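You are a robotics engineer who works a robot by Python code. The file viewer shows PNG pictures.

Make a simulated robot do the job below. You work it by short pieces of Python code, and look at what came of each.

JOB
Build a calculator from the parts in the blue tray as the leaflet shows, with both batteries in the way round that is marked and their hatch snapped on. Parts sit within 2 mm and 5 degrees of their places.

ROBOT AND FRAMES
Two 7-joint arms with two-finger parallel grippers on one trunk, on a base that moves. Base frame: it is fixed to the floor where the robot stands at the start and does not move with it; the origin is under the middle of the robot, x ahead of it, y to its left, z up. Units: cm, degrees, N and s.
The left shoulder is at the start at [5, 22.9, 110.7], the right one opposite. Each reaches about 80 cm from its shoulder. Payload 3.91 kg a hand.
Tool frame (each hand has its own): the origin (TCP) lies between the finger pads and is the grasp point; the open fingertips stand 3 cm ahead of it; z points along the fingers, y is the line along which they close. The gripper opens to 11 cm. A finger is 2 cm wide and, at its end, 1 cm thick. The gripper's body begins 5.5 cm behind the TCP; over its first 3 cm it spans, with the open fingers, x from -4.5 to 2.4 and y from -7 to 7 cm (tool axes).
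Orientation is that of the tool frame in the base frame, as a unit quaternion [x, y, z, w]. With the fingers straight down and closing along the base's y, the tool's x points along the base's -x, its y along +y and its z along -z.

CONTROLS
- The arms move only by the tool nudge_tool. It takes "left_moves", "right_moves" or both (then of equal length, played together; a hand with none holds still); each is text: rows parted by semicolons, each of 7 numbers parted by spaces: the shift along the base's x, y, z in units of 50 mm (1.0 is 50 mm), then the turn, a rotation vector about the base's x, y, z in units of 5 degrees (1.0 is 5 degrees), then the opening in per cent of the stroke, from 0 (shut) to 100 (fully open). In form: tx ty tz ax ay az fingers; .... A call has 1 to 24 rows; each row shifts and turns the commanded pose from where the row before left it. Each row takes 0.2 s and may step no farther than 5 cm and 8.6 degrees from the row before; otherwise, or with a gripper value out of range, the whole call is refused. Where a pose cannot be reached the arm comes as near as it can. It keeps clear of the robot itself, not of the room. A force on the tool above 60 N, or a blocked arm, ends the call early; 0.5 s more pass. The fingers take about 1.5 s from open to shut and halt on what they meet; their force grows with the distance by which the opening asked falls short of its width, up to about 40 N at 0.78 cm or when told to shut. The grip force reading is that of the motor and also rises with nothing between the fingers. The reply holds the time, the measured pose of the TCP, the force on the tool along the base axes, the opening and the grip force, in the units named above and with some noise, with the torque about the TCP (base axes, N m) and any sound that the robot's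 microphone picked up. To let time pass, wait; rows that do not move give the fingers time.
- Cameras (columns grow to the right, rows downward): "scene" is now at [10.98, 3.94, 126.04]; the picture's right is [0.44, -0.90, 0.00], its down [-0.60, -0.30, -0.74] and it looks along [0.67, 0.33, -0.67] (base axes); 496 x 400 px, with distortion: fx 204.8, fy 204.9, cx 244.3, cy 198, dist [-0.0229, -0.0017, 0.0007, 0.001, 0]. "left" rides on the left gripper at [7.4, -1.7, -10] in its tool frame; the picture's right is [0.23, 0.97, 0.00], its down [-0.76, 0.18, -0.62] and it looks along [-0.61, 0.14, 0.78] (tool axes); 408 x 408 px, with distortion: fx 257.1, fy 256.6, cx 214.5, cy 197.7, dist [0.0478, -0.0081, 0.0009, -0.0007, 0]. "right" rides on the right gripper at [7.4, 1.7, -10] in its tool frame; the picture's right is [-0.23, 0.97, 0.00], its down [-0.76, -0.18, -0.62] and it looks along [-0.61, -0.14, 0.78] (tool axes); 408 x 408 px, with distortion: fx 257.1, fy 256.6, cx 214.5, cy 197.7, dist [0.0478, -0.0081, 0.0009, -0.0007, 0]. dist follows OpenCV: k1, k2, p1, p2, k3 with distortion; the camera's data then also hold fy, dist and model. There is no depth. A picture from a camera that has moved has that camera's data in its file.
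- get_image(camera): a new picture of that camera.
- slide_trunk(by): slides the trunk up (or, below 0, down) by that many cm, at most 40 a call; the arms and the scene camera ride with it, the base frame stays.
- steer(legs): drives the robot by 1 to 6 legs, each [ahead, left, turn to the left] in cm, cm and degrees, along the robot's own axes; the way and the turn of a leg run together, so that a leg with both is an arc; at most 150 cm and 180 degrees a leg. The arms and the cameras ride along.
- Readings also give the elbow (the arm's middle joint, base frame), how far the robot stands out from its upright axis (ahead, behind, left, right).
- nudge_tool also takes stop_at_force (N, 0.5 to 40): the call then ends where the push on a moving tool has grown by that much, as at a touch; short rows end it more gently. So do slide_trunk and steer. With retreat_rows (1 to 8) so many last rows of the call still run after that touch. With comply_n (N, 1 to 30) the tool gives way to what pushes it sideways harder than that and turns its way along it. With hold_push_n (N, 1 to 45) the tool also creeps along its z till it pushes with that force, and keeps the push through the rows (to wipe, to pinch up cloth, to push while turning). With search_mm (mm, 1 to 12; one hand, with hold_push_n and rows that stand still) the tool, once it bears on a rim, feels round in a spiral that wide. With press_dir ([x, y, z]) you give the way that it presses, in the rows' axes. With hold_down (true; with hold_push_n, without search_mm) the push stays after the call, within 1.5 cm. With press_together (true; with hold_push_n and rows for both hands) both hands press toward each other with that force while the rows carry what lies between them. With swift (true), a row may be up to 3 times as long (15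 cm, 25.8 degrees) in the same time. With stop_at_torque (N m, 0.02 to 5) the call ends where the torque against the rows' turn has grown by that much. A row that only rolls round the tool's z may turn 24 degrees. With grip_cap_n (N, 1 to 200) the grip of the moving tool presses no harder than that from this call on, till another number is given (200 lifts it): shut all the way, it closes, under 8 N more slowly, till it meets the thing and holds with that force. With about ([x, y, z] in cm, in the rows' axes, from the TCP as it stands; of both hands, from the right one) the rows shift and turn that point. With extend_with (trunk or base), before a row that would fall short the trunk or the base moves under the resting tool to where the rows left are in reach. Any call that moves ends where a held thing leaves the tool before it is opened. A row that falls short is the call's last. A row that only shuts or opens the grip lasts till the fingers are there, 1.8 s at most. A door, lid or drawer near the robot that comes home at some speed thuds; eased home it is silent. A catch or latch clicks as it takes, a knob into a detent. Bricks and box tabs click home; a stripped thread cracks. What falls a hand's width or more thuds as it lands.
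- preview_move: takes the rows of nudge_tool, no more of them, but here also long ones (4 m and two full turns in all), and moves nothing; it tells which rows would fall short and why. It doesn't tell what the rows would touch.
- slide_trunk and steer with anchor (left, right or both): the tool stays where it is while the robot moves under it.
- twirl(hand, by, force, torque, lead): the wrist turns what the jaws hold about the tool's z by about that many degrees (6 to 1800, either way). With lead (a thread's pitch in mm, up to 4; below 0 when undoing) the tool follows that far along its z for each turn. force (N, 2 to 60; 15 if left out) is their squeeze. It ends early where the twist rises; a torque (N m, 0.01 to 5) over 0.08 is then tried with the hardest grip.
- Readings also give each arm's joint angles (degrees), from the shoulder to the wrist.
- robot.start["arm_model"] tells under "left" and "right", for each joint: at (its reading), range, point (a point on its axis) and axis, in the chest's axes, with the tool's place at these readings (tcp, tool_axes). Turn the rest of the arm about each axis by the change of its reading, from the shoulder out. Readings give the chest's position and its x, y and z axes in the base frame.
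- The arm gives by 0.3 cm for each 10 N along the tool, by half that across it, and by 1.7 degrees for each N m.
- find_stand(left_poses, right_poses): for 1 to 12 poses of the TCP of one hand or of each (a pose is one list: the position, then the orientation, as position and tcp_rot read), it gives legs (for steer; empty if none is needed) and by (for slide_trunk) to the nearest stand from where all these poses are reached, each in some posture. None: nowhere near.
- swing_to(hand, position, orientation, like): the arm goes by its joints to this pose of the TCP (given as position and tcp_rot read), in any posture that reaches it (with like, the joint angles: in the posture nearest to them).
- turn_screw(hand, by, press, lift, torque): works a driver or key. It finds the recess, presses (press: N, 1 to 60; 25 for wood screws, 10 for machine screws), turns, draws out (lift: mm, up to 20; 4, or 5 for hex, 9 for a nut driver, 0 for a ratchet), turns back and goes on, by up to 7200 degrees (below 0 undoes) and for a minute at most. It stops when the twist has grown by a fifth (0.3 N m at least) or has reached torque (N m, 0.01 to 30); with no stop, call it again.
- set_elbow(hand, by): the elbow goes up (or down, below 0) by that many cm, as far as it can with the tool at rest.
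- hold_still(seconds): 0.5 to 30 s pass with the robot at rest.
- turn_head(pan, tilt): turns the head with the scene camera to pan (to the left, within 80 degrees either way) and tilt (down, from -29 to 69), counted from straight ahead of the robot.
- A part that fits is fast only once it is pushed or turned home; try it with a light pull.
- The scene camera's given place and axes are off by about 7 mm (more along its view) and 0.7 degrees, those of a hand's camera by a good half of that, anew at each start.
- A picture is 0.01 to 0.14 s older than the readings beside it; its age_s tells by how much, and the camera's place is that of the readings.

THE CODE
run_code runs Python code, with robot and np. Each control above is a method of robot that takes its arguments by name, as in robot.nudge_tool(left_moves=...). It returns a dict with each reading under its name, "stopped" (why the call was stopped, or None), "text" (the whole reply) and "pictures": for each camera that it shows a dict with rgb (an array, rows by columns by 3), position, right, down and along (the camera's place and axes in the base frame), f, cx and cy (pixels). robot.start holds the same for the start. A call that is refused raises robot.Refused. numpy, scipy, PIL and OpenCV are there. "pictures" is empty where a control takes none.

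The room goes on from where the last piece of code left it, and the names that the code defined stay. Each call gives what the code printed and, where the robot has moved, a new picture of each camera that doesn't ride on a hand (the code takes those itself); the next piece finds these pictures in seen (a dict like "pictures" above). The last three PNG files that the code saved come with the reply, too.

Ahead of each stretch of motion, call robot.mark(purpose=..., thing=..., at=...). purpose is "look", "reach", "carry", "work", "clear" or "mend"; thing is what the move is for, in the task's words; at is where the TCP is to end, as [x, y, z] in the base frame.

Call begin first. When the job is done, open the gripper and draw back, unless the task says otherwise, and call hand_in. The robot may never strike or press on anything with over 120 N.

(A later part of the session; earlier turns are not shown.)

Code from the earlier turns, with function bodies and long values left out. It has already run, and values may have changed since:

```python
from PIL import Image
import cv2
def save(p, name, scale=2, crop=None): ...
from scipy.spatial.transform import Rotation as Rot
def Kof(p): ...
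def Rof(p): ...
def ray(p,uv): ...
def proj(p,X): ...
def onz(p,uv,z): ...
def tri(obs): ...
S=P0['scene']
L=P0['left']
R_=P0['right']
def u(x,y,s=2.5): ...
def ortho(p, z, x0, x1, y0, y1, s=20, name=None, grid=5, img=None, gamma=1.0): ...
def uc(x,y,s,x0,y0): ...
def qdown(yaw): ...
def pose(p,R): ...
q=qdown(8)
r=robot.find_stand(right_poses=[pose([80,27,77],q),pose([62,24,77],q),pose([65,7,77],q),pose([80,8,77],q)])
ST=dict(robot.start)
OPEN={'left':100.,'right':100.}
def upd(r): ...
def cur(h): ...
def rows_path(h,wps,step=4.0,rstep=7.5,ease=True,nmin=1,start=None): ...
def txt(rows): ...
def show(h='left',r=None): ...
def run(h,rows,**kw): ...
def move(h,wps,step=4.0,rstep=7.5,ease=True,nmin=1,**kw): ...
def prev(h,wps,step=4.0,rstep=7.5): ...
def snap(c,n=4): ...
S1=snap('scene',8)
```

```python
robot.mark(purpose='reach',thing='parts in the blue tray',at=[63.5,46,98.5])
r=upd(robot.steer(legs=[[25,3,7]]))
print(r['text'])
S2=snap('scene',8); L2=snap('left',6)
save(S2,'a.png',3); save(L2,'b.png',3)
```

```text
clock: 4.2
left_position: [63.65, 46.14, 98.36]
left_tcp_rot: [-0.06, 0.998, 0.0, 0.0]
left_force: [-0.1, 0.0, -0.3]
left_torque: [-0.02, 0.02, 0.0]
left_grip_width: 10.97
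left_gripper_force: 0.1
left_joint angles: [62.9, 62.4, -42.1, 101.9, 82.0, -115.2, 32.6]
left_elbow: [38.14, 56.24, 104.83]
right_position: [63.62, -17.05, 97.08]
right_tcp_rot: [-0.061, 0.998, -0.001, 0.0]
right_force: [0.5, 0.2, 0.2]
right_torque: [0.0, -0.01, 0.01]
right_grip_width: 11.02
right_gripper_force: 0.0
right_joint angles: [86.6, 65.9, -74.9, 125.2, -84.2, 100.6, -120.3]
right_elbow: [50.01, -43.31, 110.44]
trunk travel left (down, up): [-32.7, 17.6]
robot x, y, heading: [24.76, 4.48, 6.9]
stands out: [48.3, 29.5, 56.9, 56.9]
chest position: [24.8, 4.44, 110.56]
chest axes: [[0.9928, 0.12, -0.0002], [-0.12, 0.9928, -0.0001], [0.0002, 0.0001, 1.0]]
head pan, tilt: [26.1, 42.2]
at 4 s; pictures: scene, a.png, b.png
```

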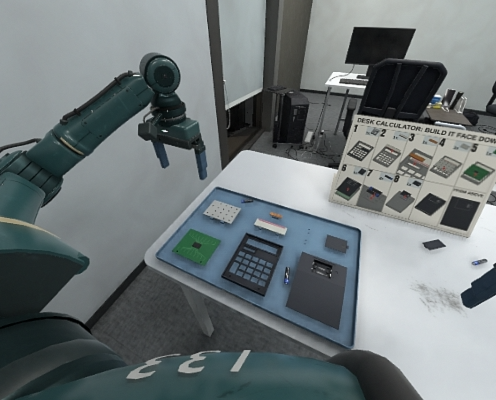

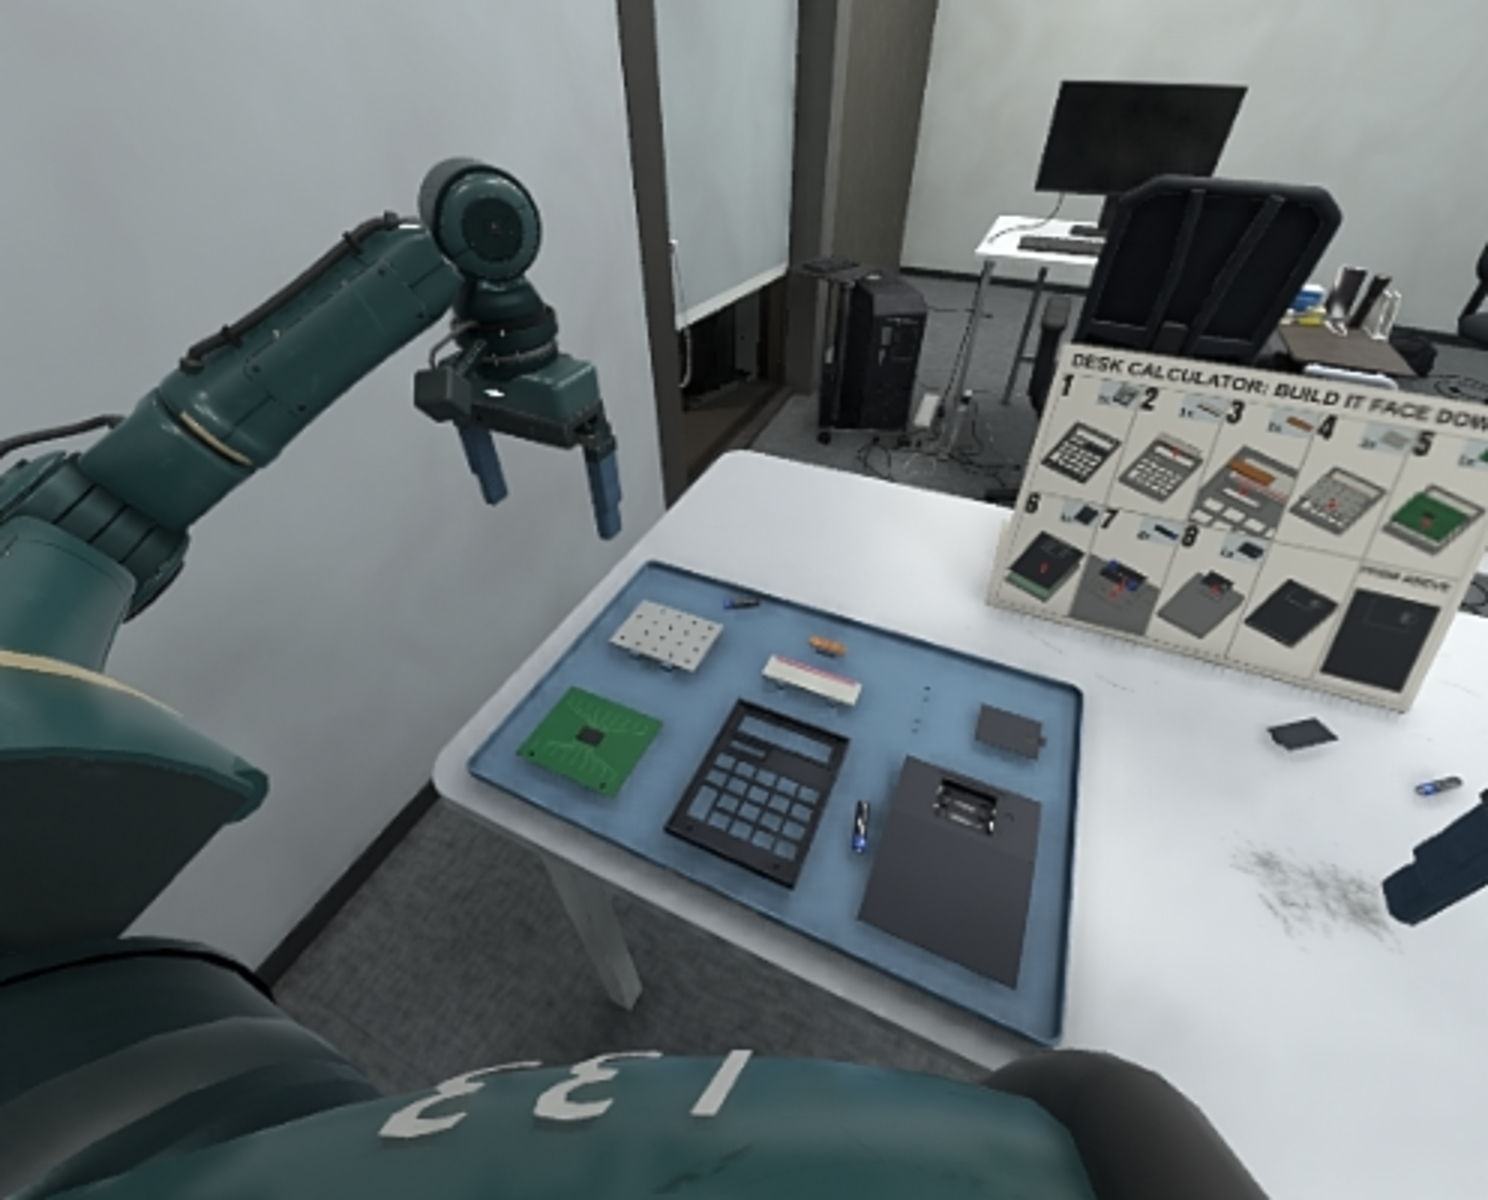

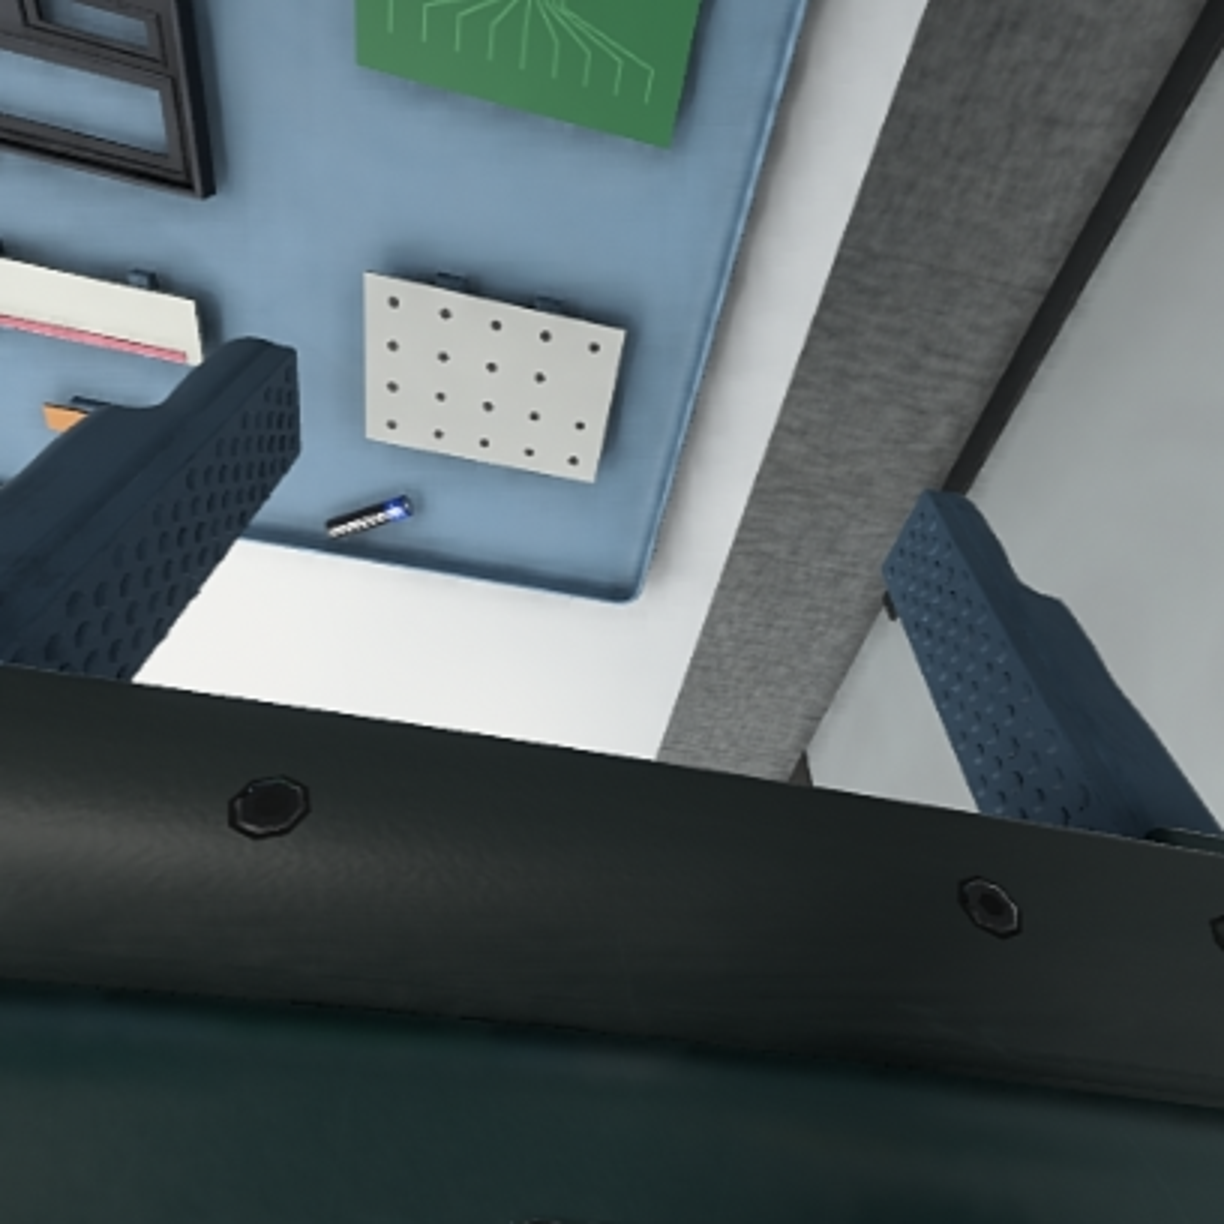

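```python
def saveg(p,name,scale,crop=None,g=1.0,rot=False):
    a=np.asarray(p['rgb'],np.float32)
    if crop: a=a[crop[1]:crop[3],crop[0]:crop[2]]
    a=cv2.resize(a,None,fx=scale,fy=scale,interpolation=cv2.INTER_CUBIC)
    a=(255*(np.clip(a,0,255)/255)**g).astype(np.uint8)
    if rot: a=a[::-1,::-1]
    Image.fromarray(a).save(name)
saveg(S2,'a.png',10,(325,110,496,245),0.8)
saveg(S2,'b.png',10,(215,200,370,340),0.7)
ortho(S2,76,45,92,-5,55,25,'c.png',gamma=.8);
```

```text
at 4 s; pictures: a.png, b.png, c.png
```

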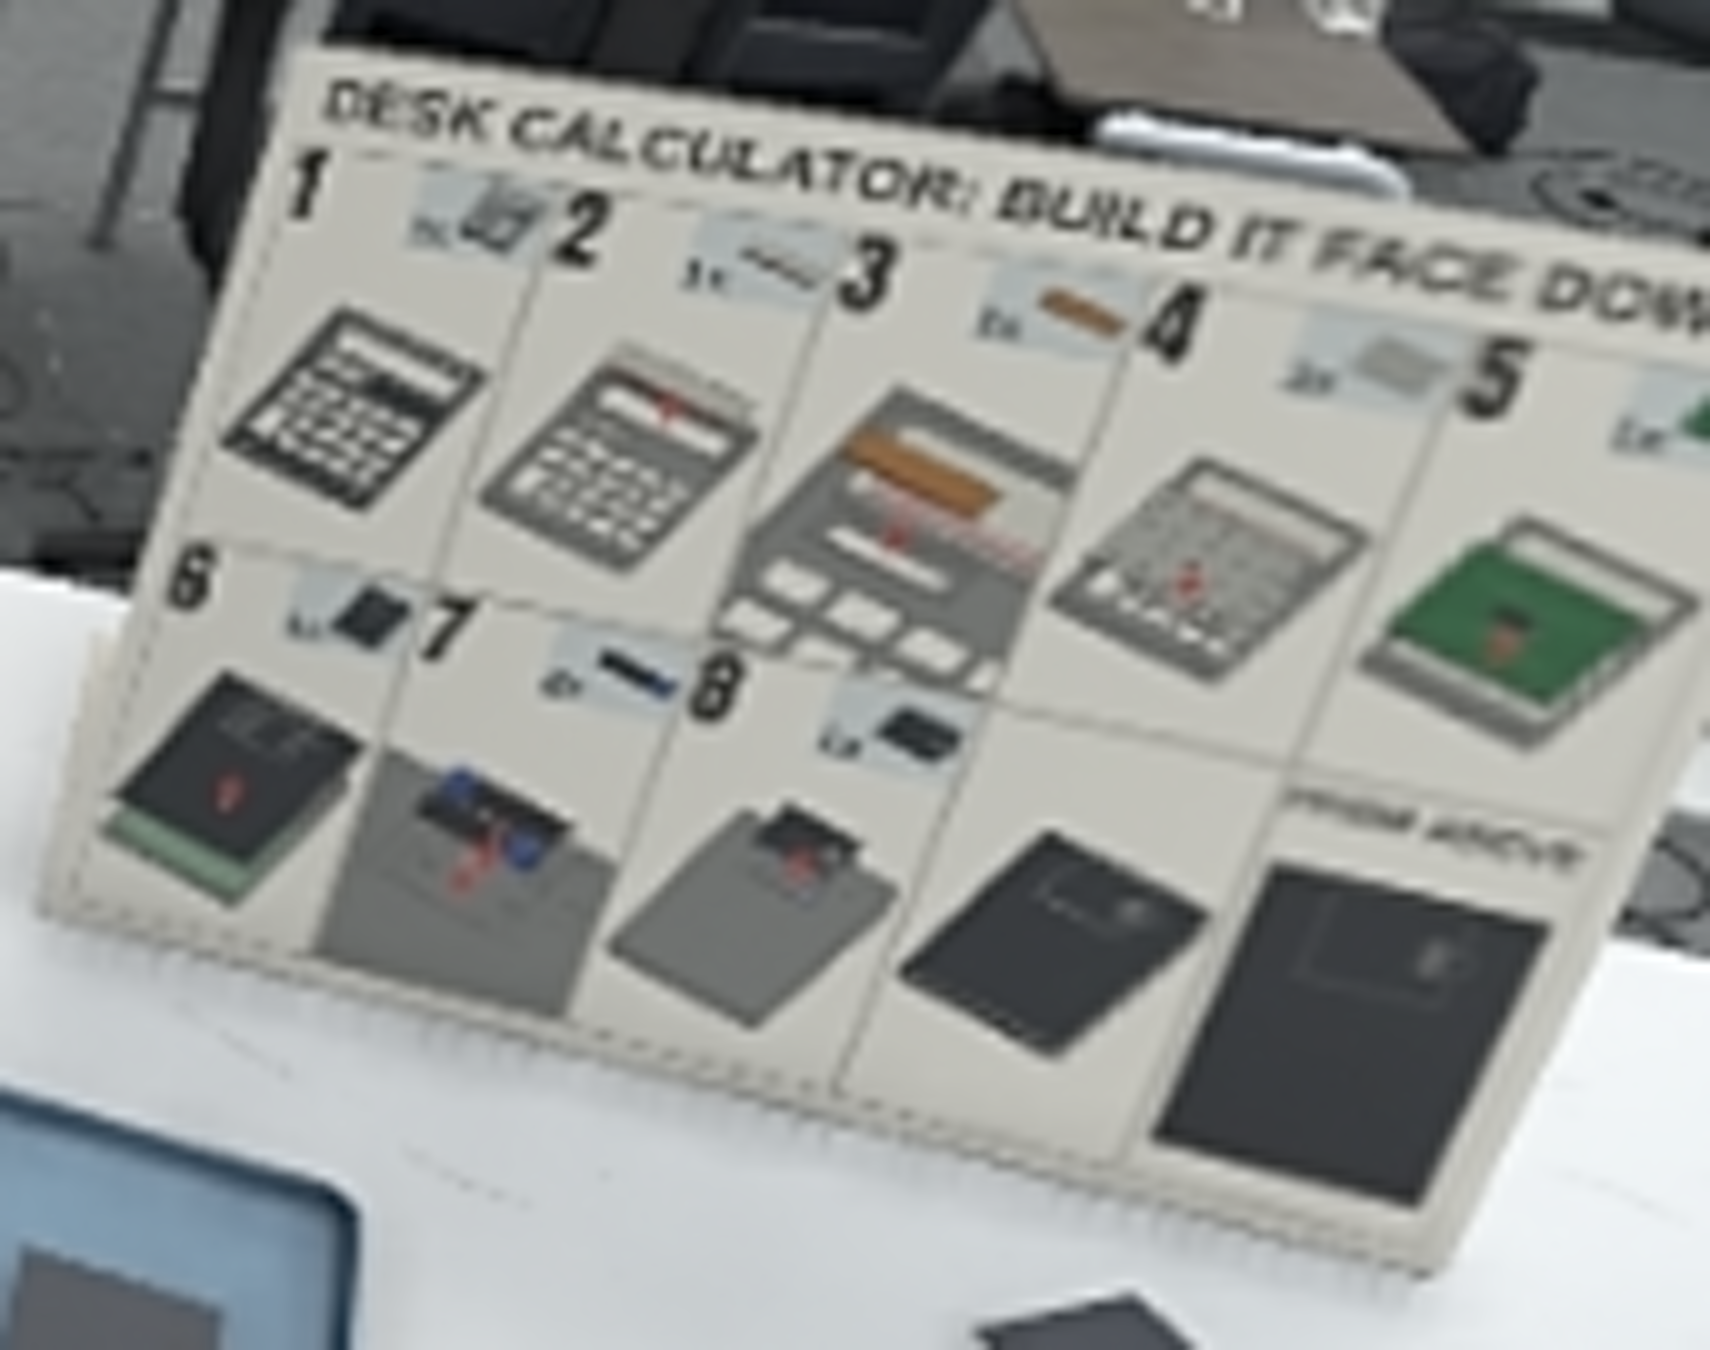

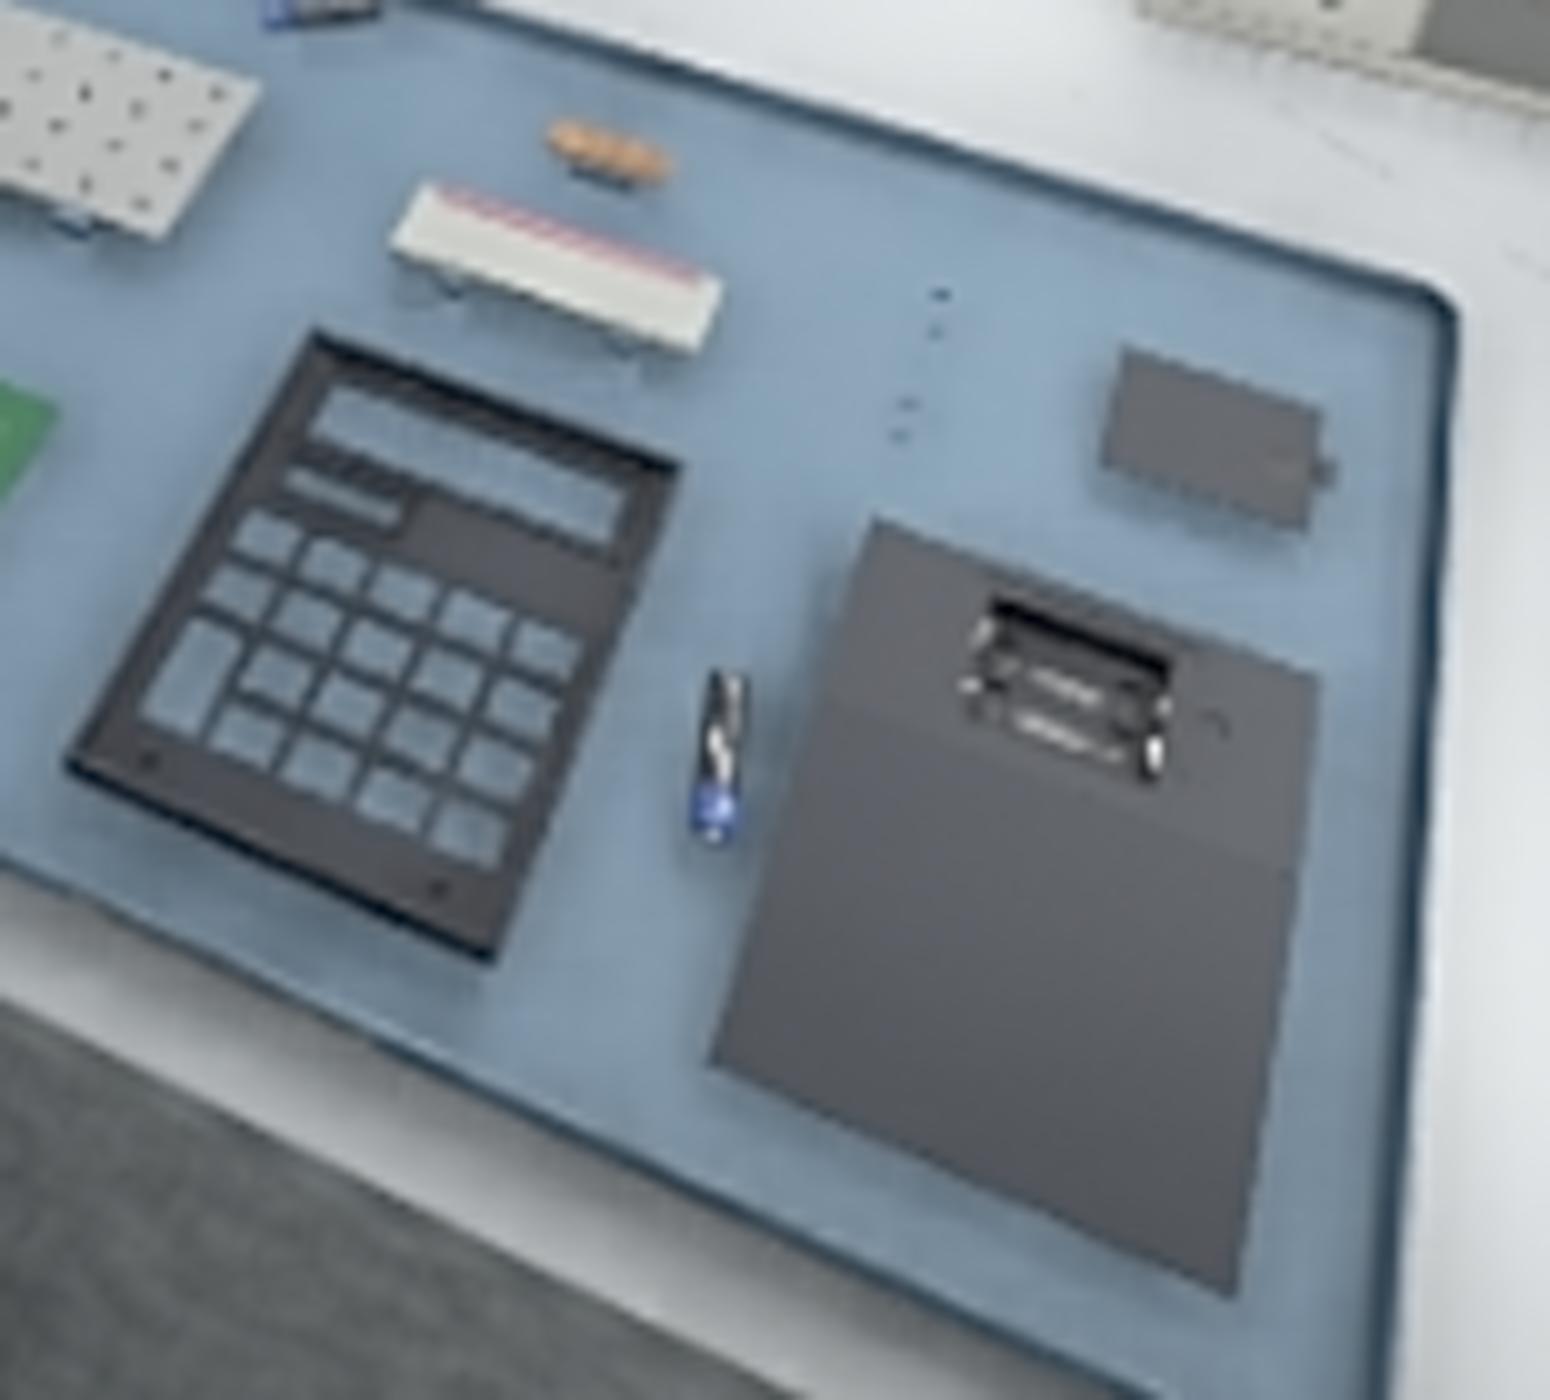

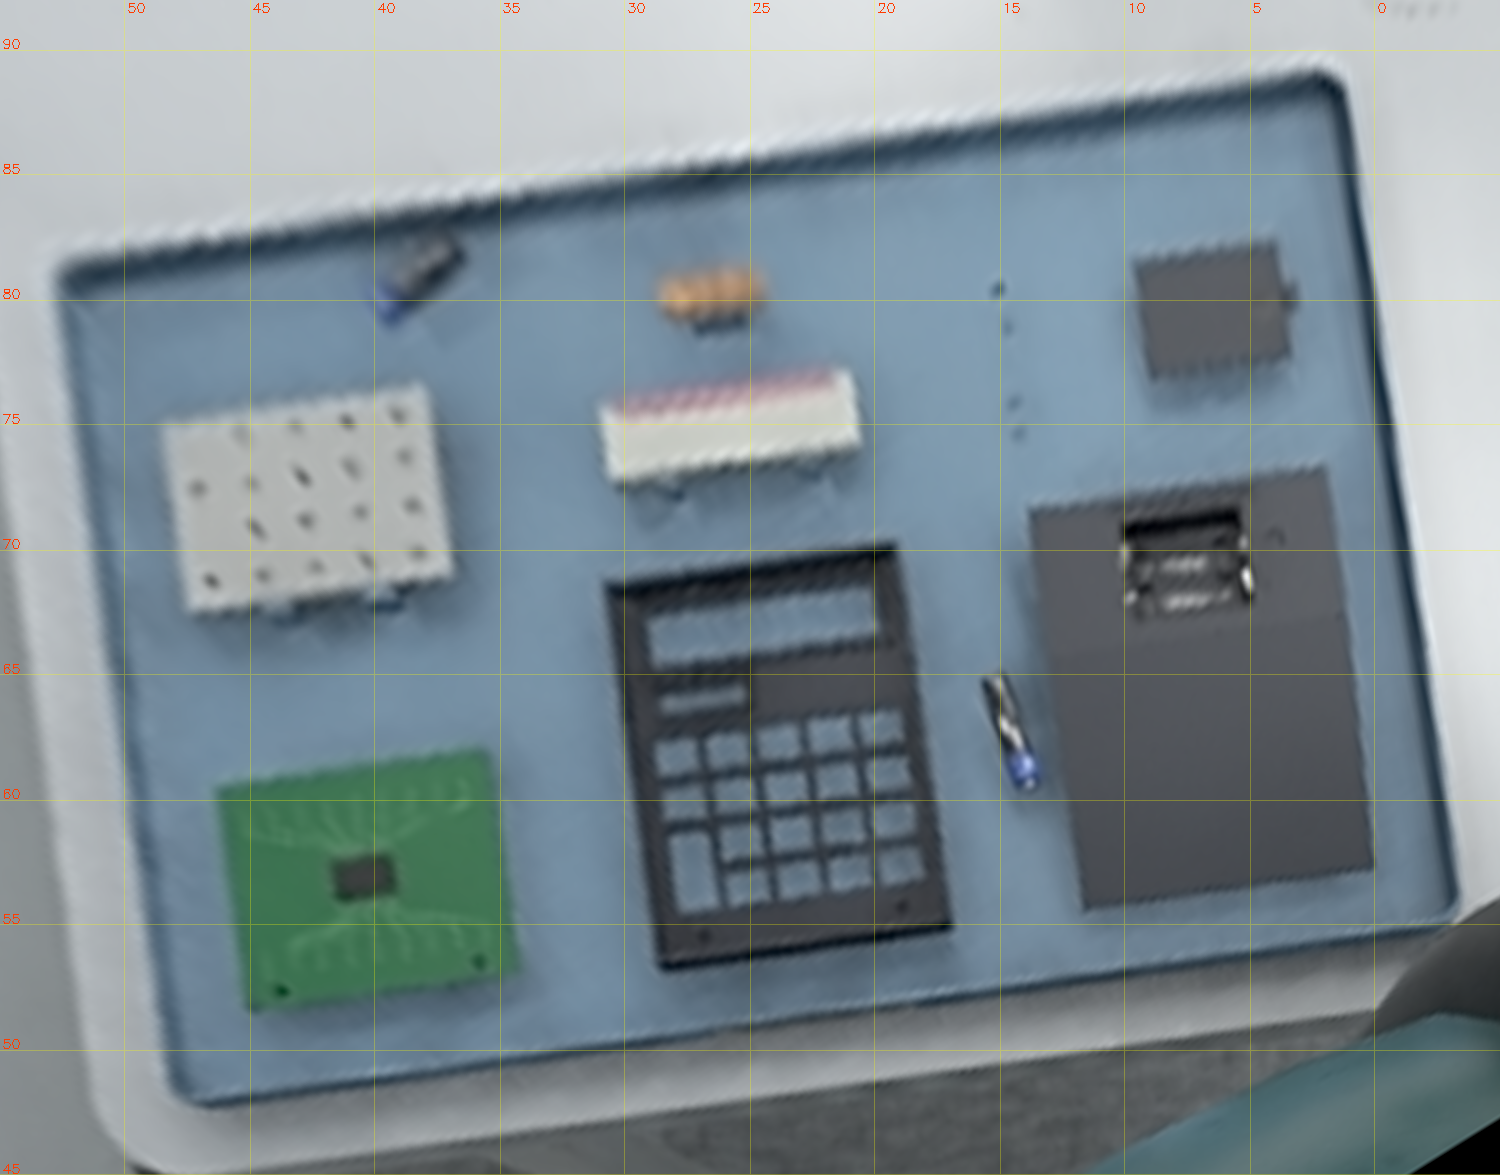

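```python
prev('left',[([66,33,90],qdown(-60),None),([74.5,26,84],qdown(-83),None),([74.5,26,79],qdown(-83),None),([72,26,84],qdown(7),None),([67,25,79],qdown(97),None)])
robot.mark(purpose='reach',thing='display',at=[74.5,26,79])
move('left',[([66,33,90],qdown(-62),None)])
L3=snap('left',6); saveg(L3,'a.png',4,(0,0,408,290),.8)
print(ST['left_joint angles'])
```

```text
every row is in reach
t 6.9 left pos [65.97 33.11 90.08] rotvec [  0.12  -0.12 -61.85] F [-1.3, 0.2, 0.3] T [0.0, -0.02, -0.02] w 10.97 gf 0.1 stopped None
  | left joints allow a turn about the tool's z of: [150.0, -190.0]
[66.6, 50.2, -63.2, 107.5, 78.1, -102.3, -16.2]
at 7 s; pictures: scene, a.png
```

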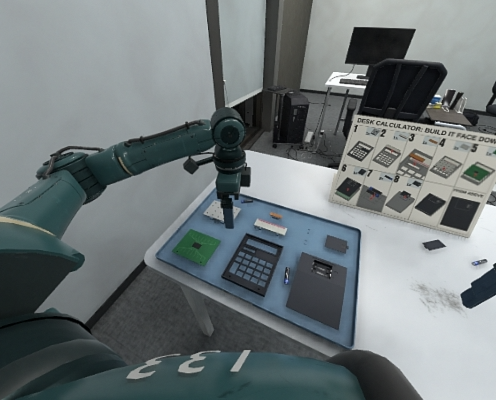

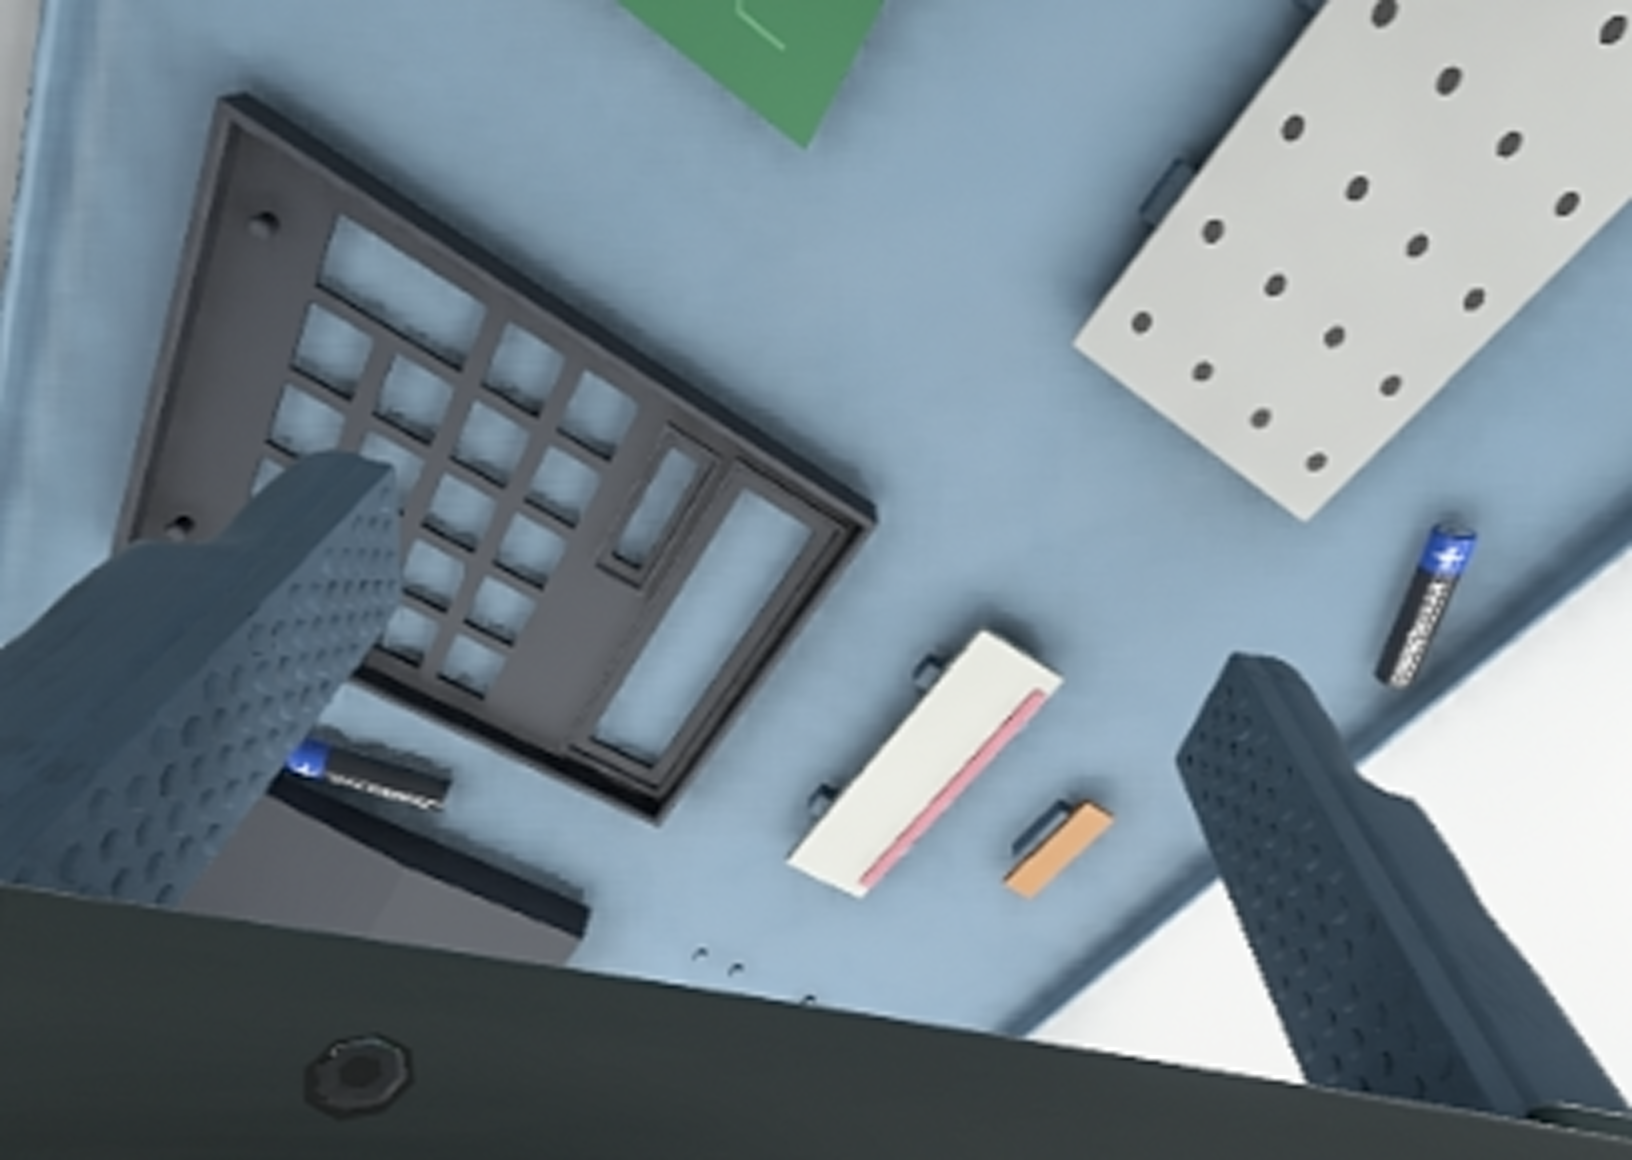

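```python
move('left',[([74,27,85],qdown(-83),None)])
L4=snap('left',6); saveg(L4,'a.png',4,(0,0,408,290),.8)
saveg(L3,'b.png',10,(120,90,290,235),.7)
```

```text
t 8.3 left pos [74.1  26.8  85.05] rotvec [  0.     0.   -83.19] F [0.2, -0.6, 0.2] T [0.01, -0.01, -0.03] w 10.97 gf 0.0 stopped None
  | left joints allow a turn about the tool's z of: [130.0, -220.0]
at 8 s; pictures: scene, a.png, b.png
```

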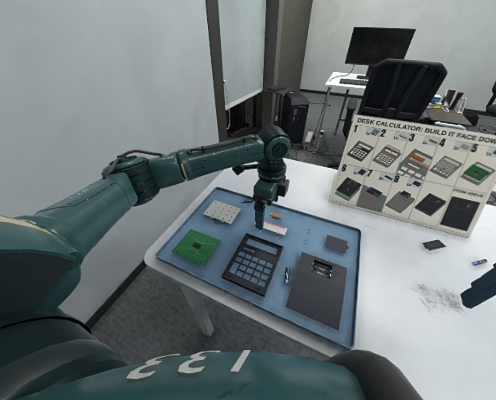

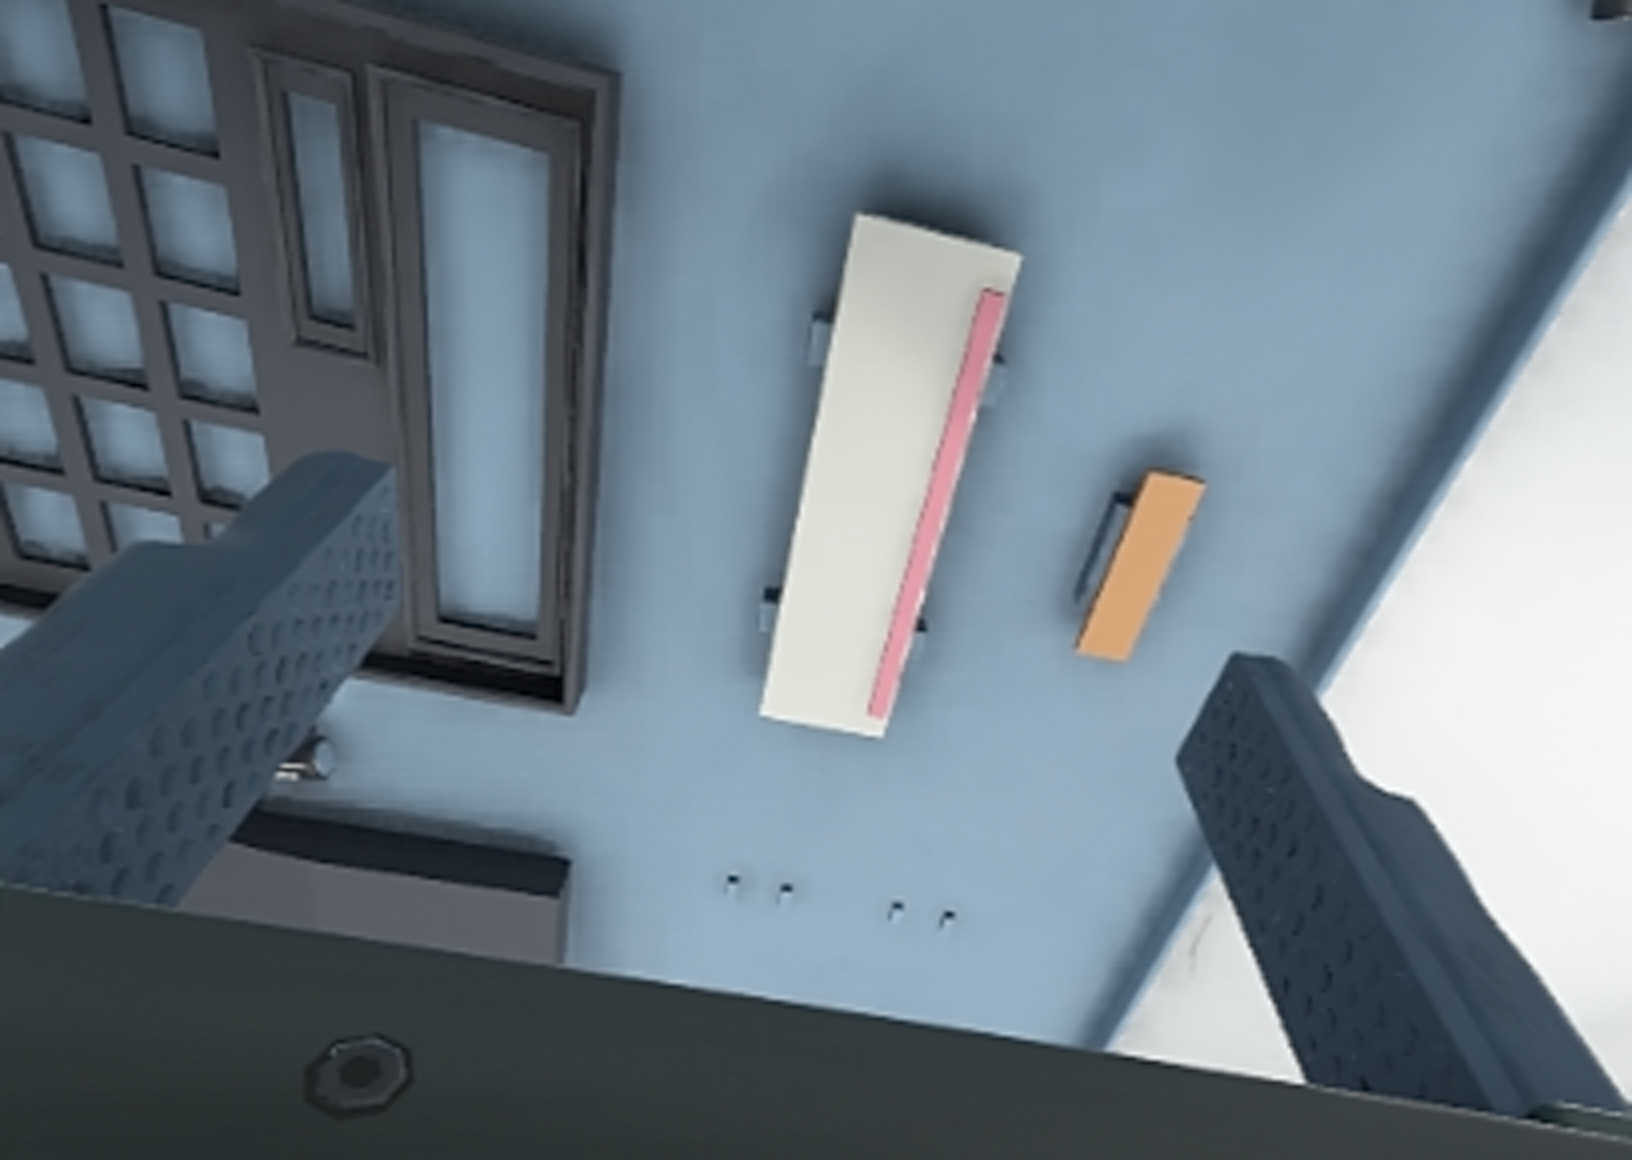

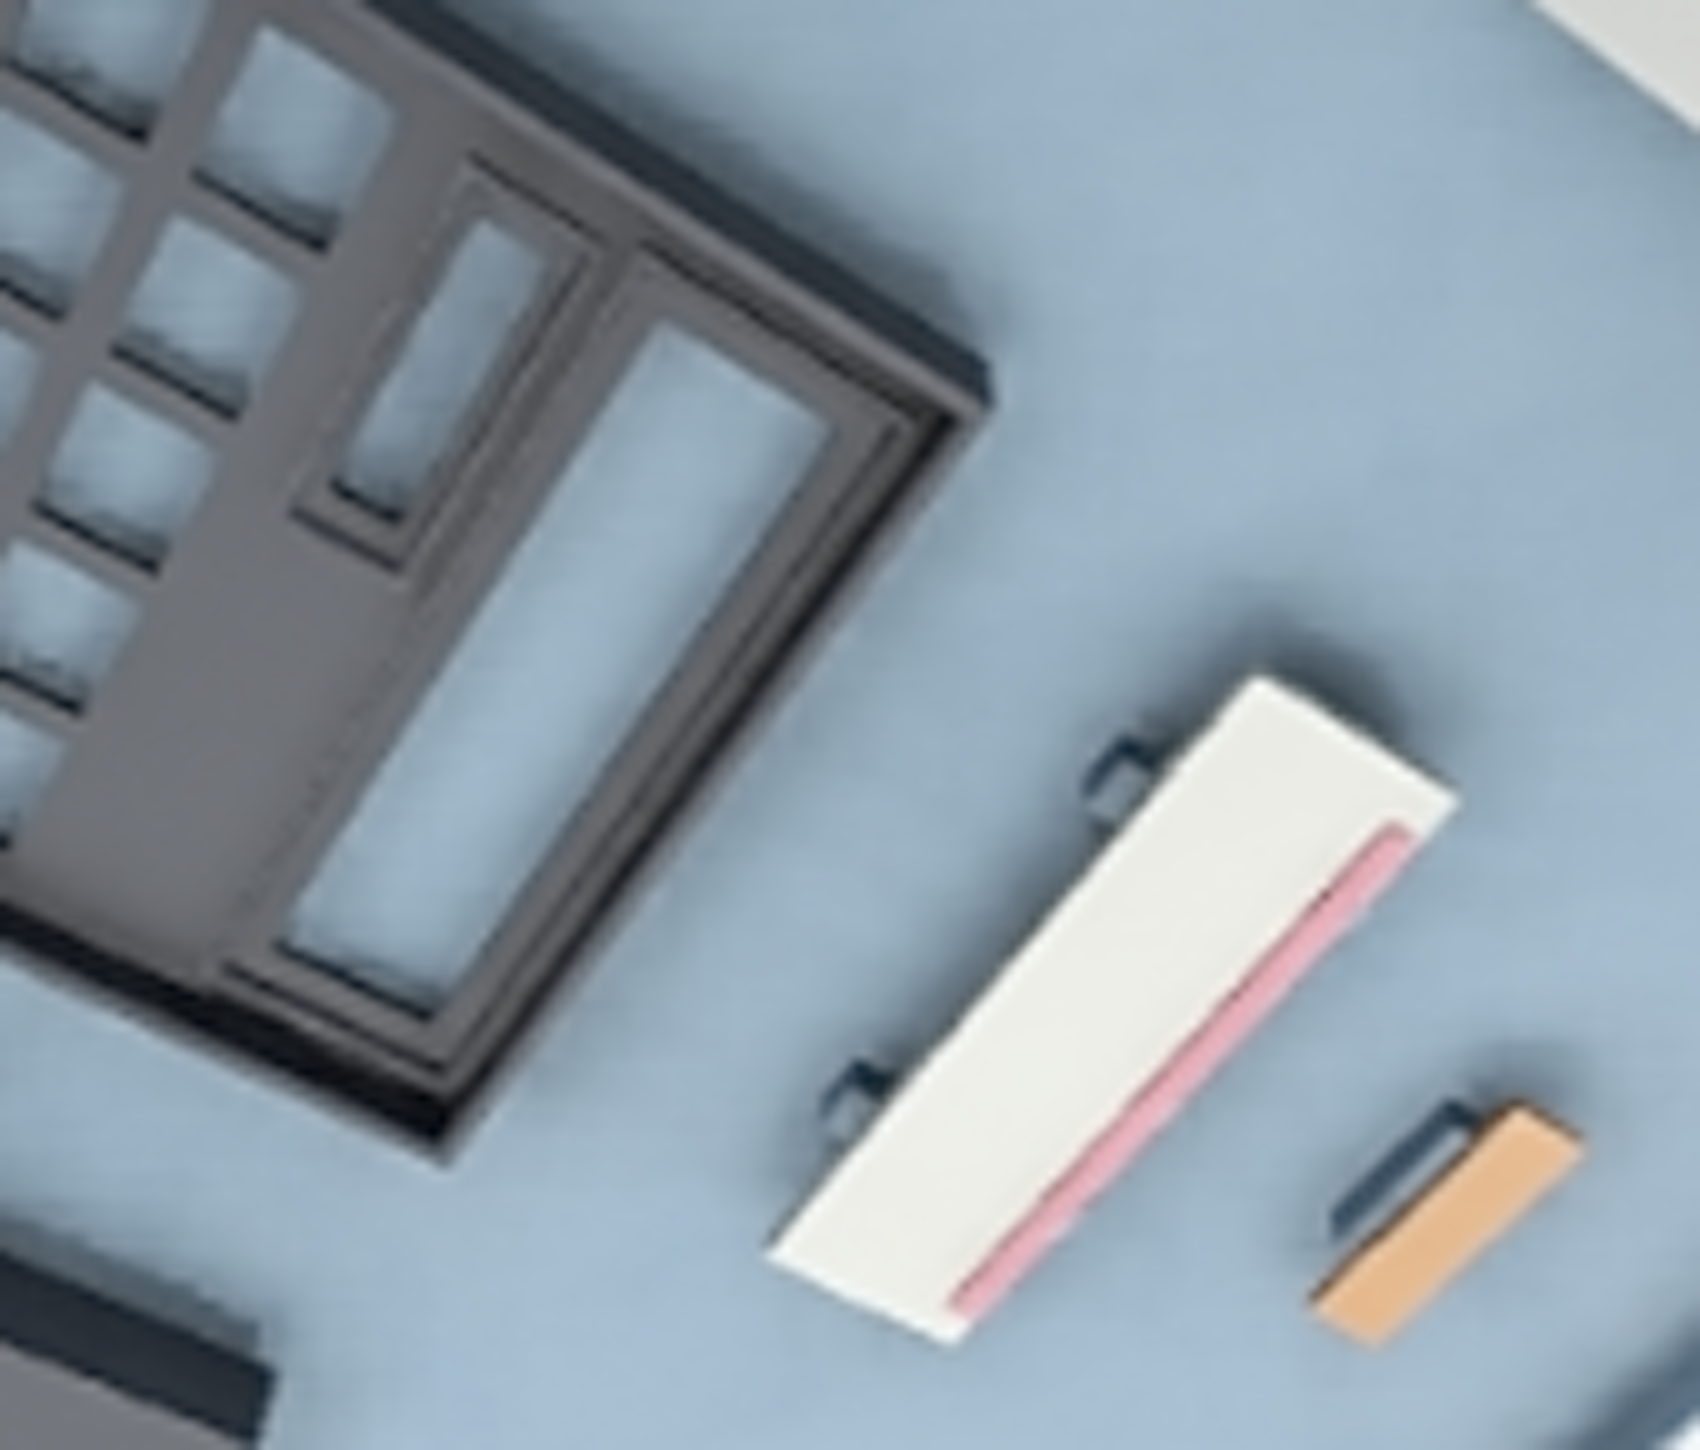

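```python
def saven(p,name,scale,crop,lo=0,hi=140,g=0.8):
    a=np.asarray(p['rgb'],np.float32)[crop[1]:crop[3],crop[0]:crop[2]]
    a=cv2.resize(a,None,fx=scale,fy=scale,interpolation=cv2.INTER_CUBIC)
    a=(255*(np.clip((a-lo)/(hi-lo),0,1))**g).astype(np.uint8)
    Image.fromarray(a).save(name)
saven(L4,'a.png',12,(50,0,165,105),10,130)
saven(L4,'b.png',12,(50,100,165,245),10,130)
saven(L4,'c.png',9,(180,40,350,215),0,255)
```

```text
at 8 s; pictures: a.png, b.png, c.png
```

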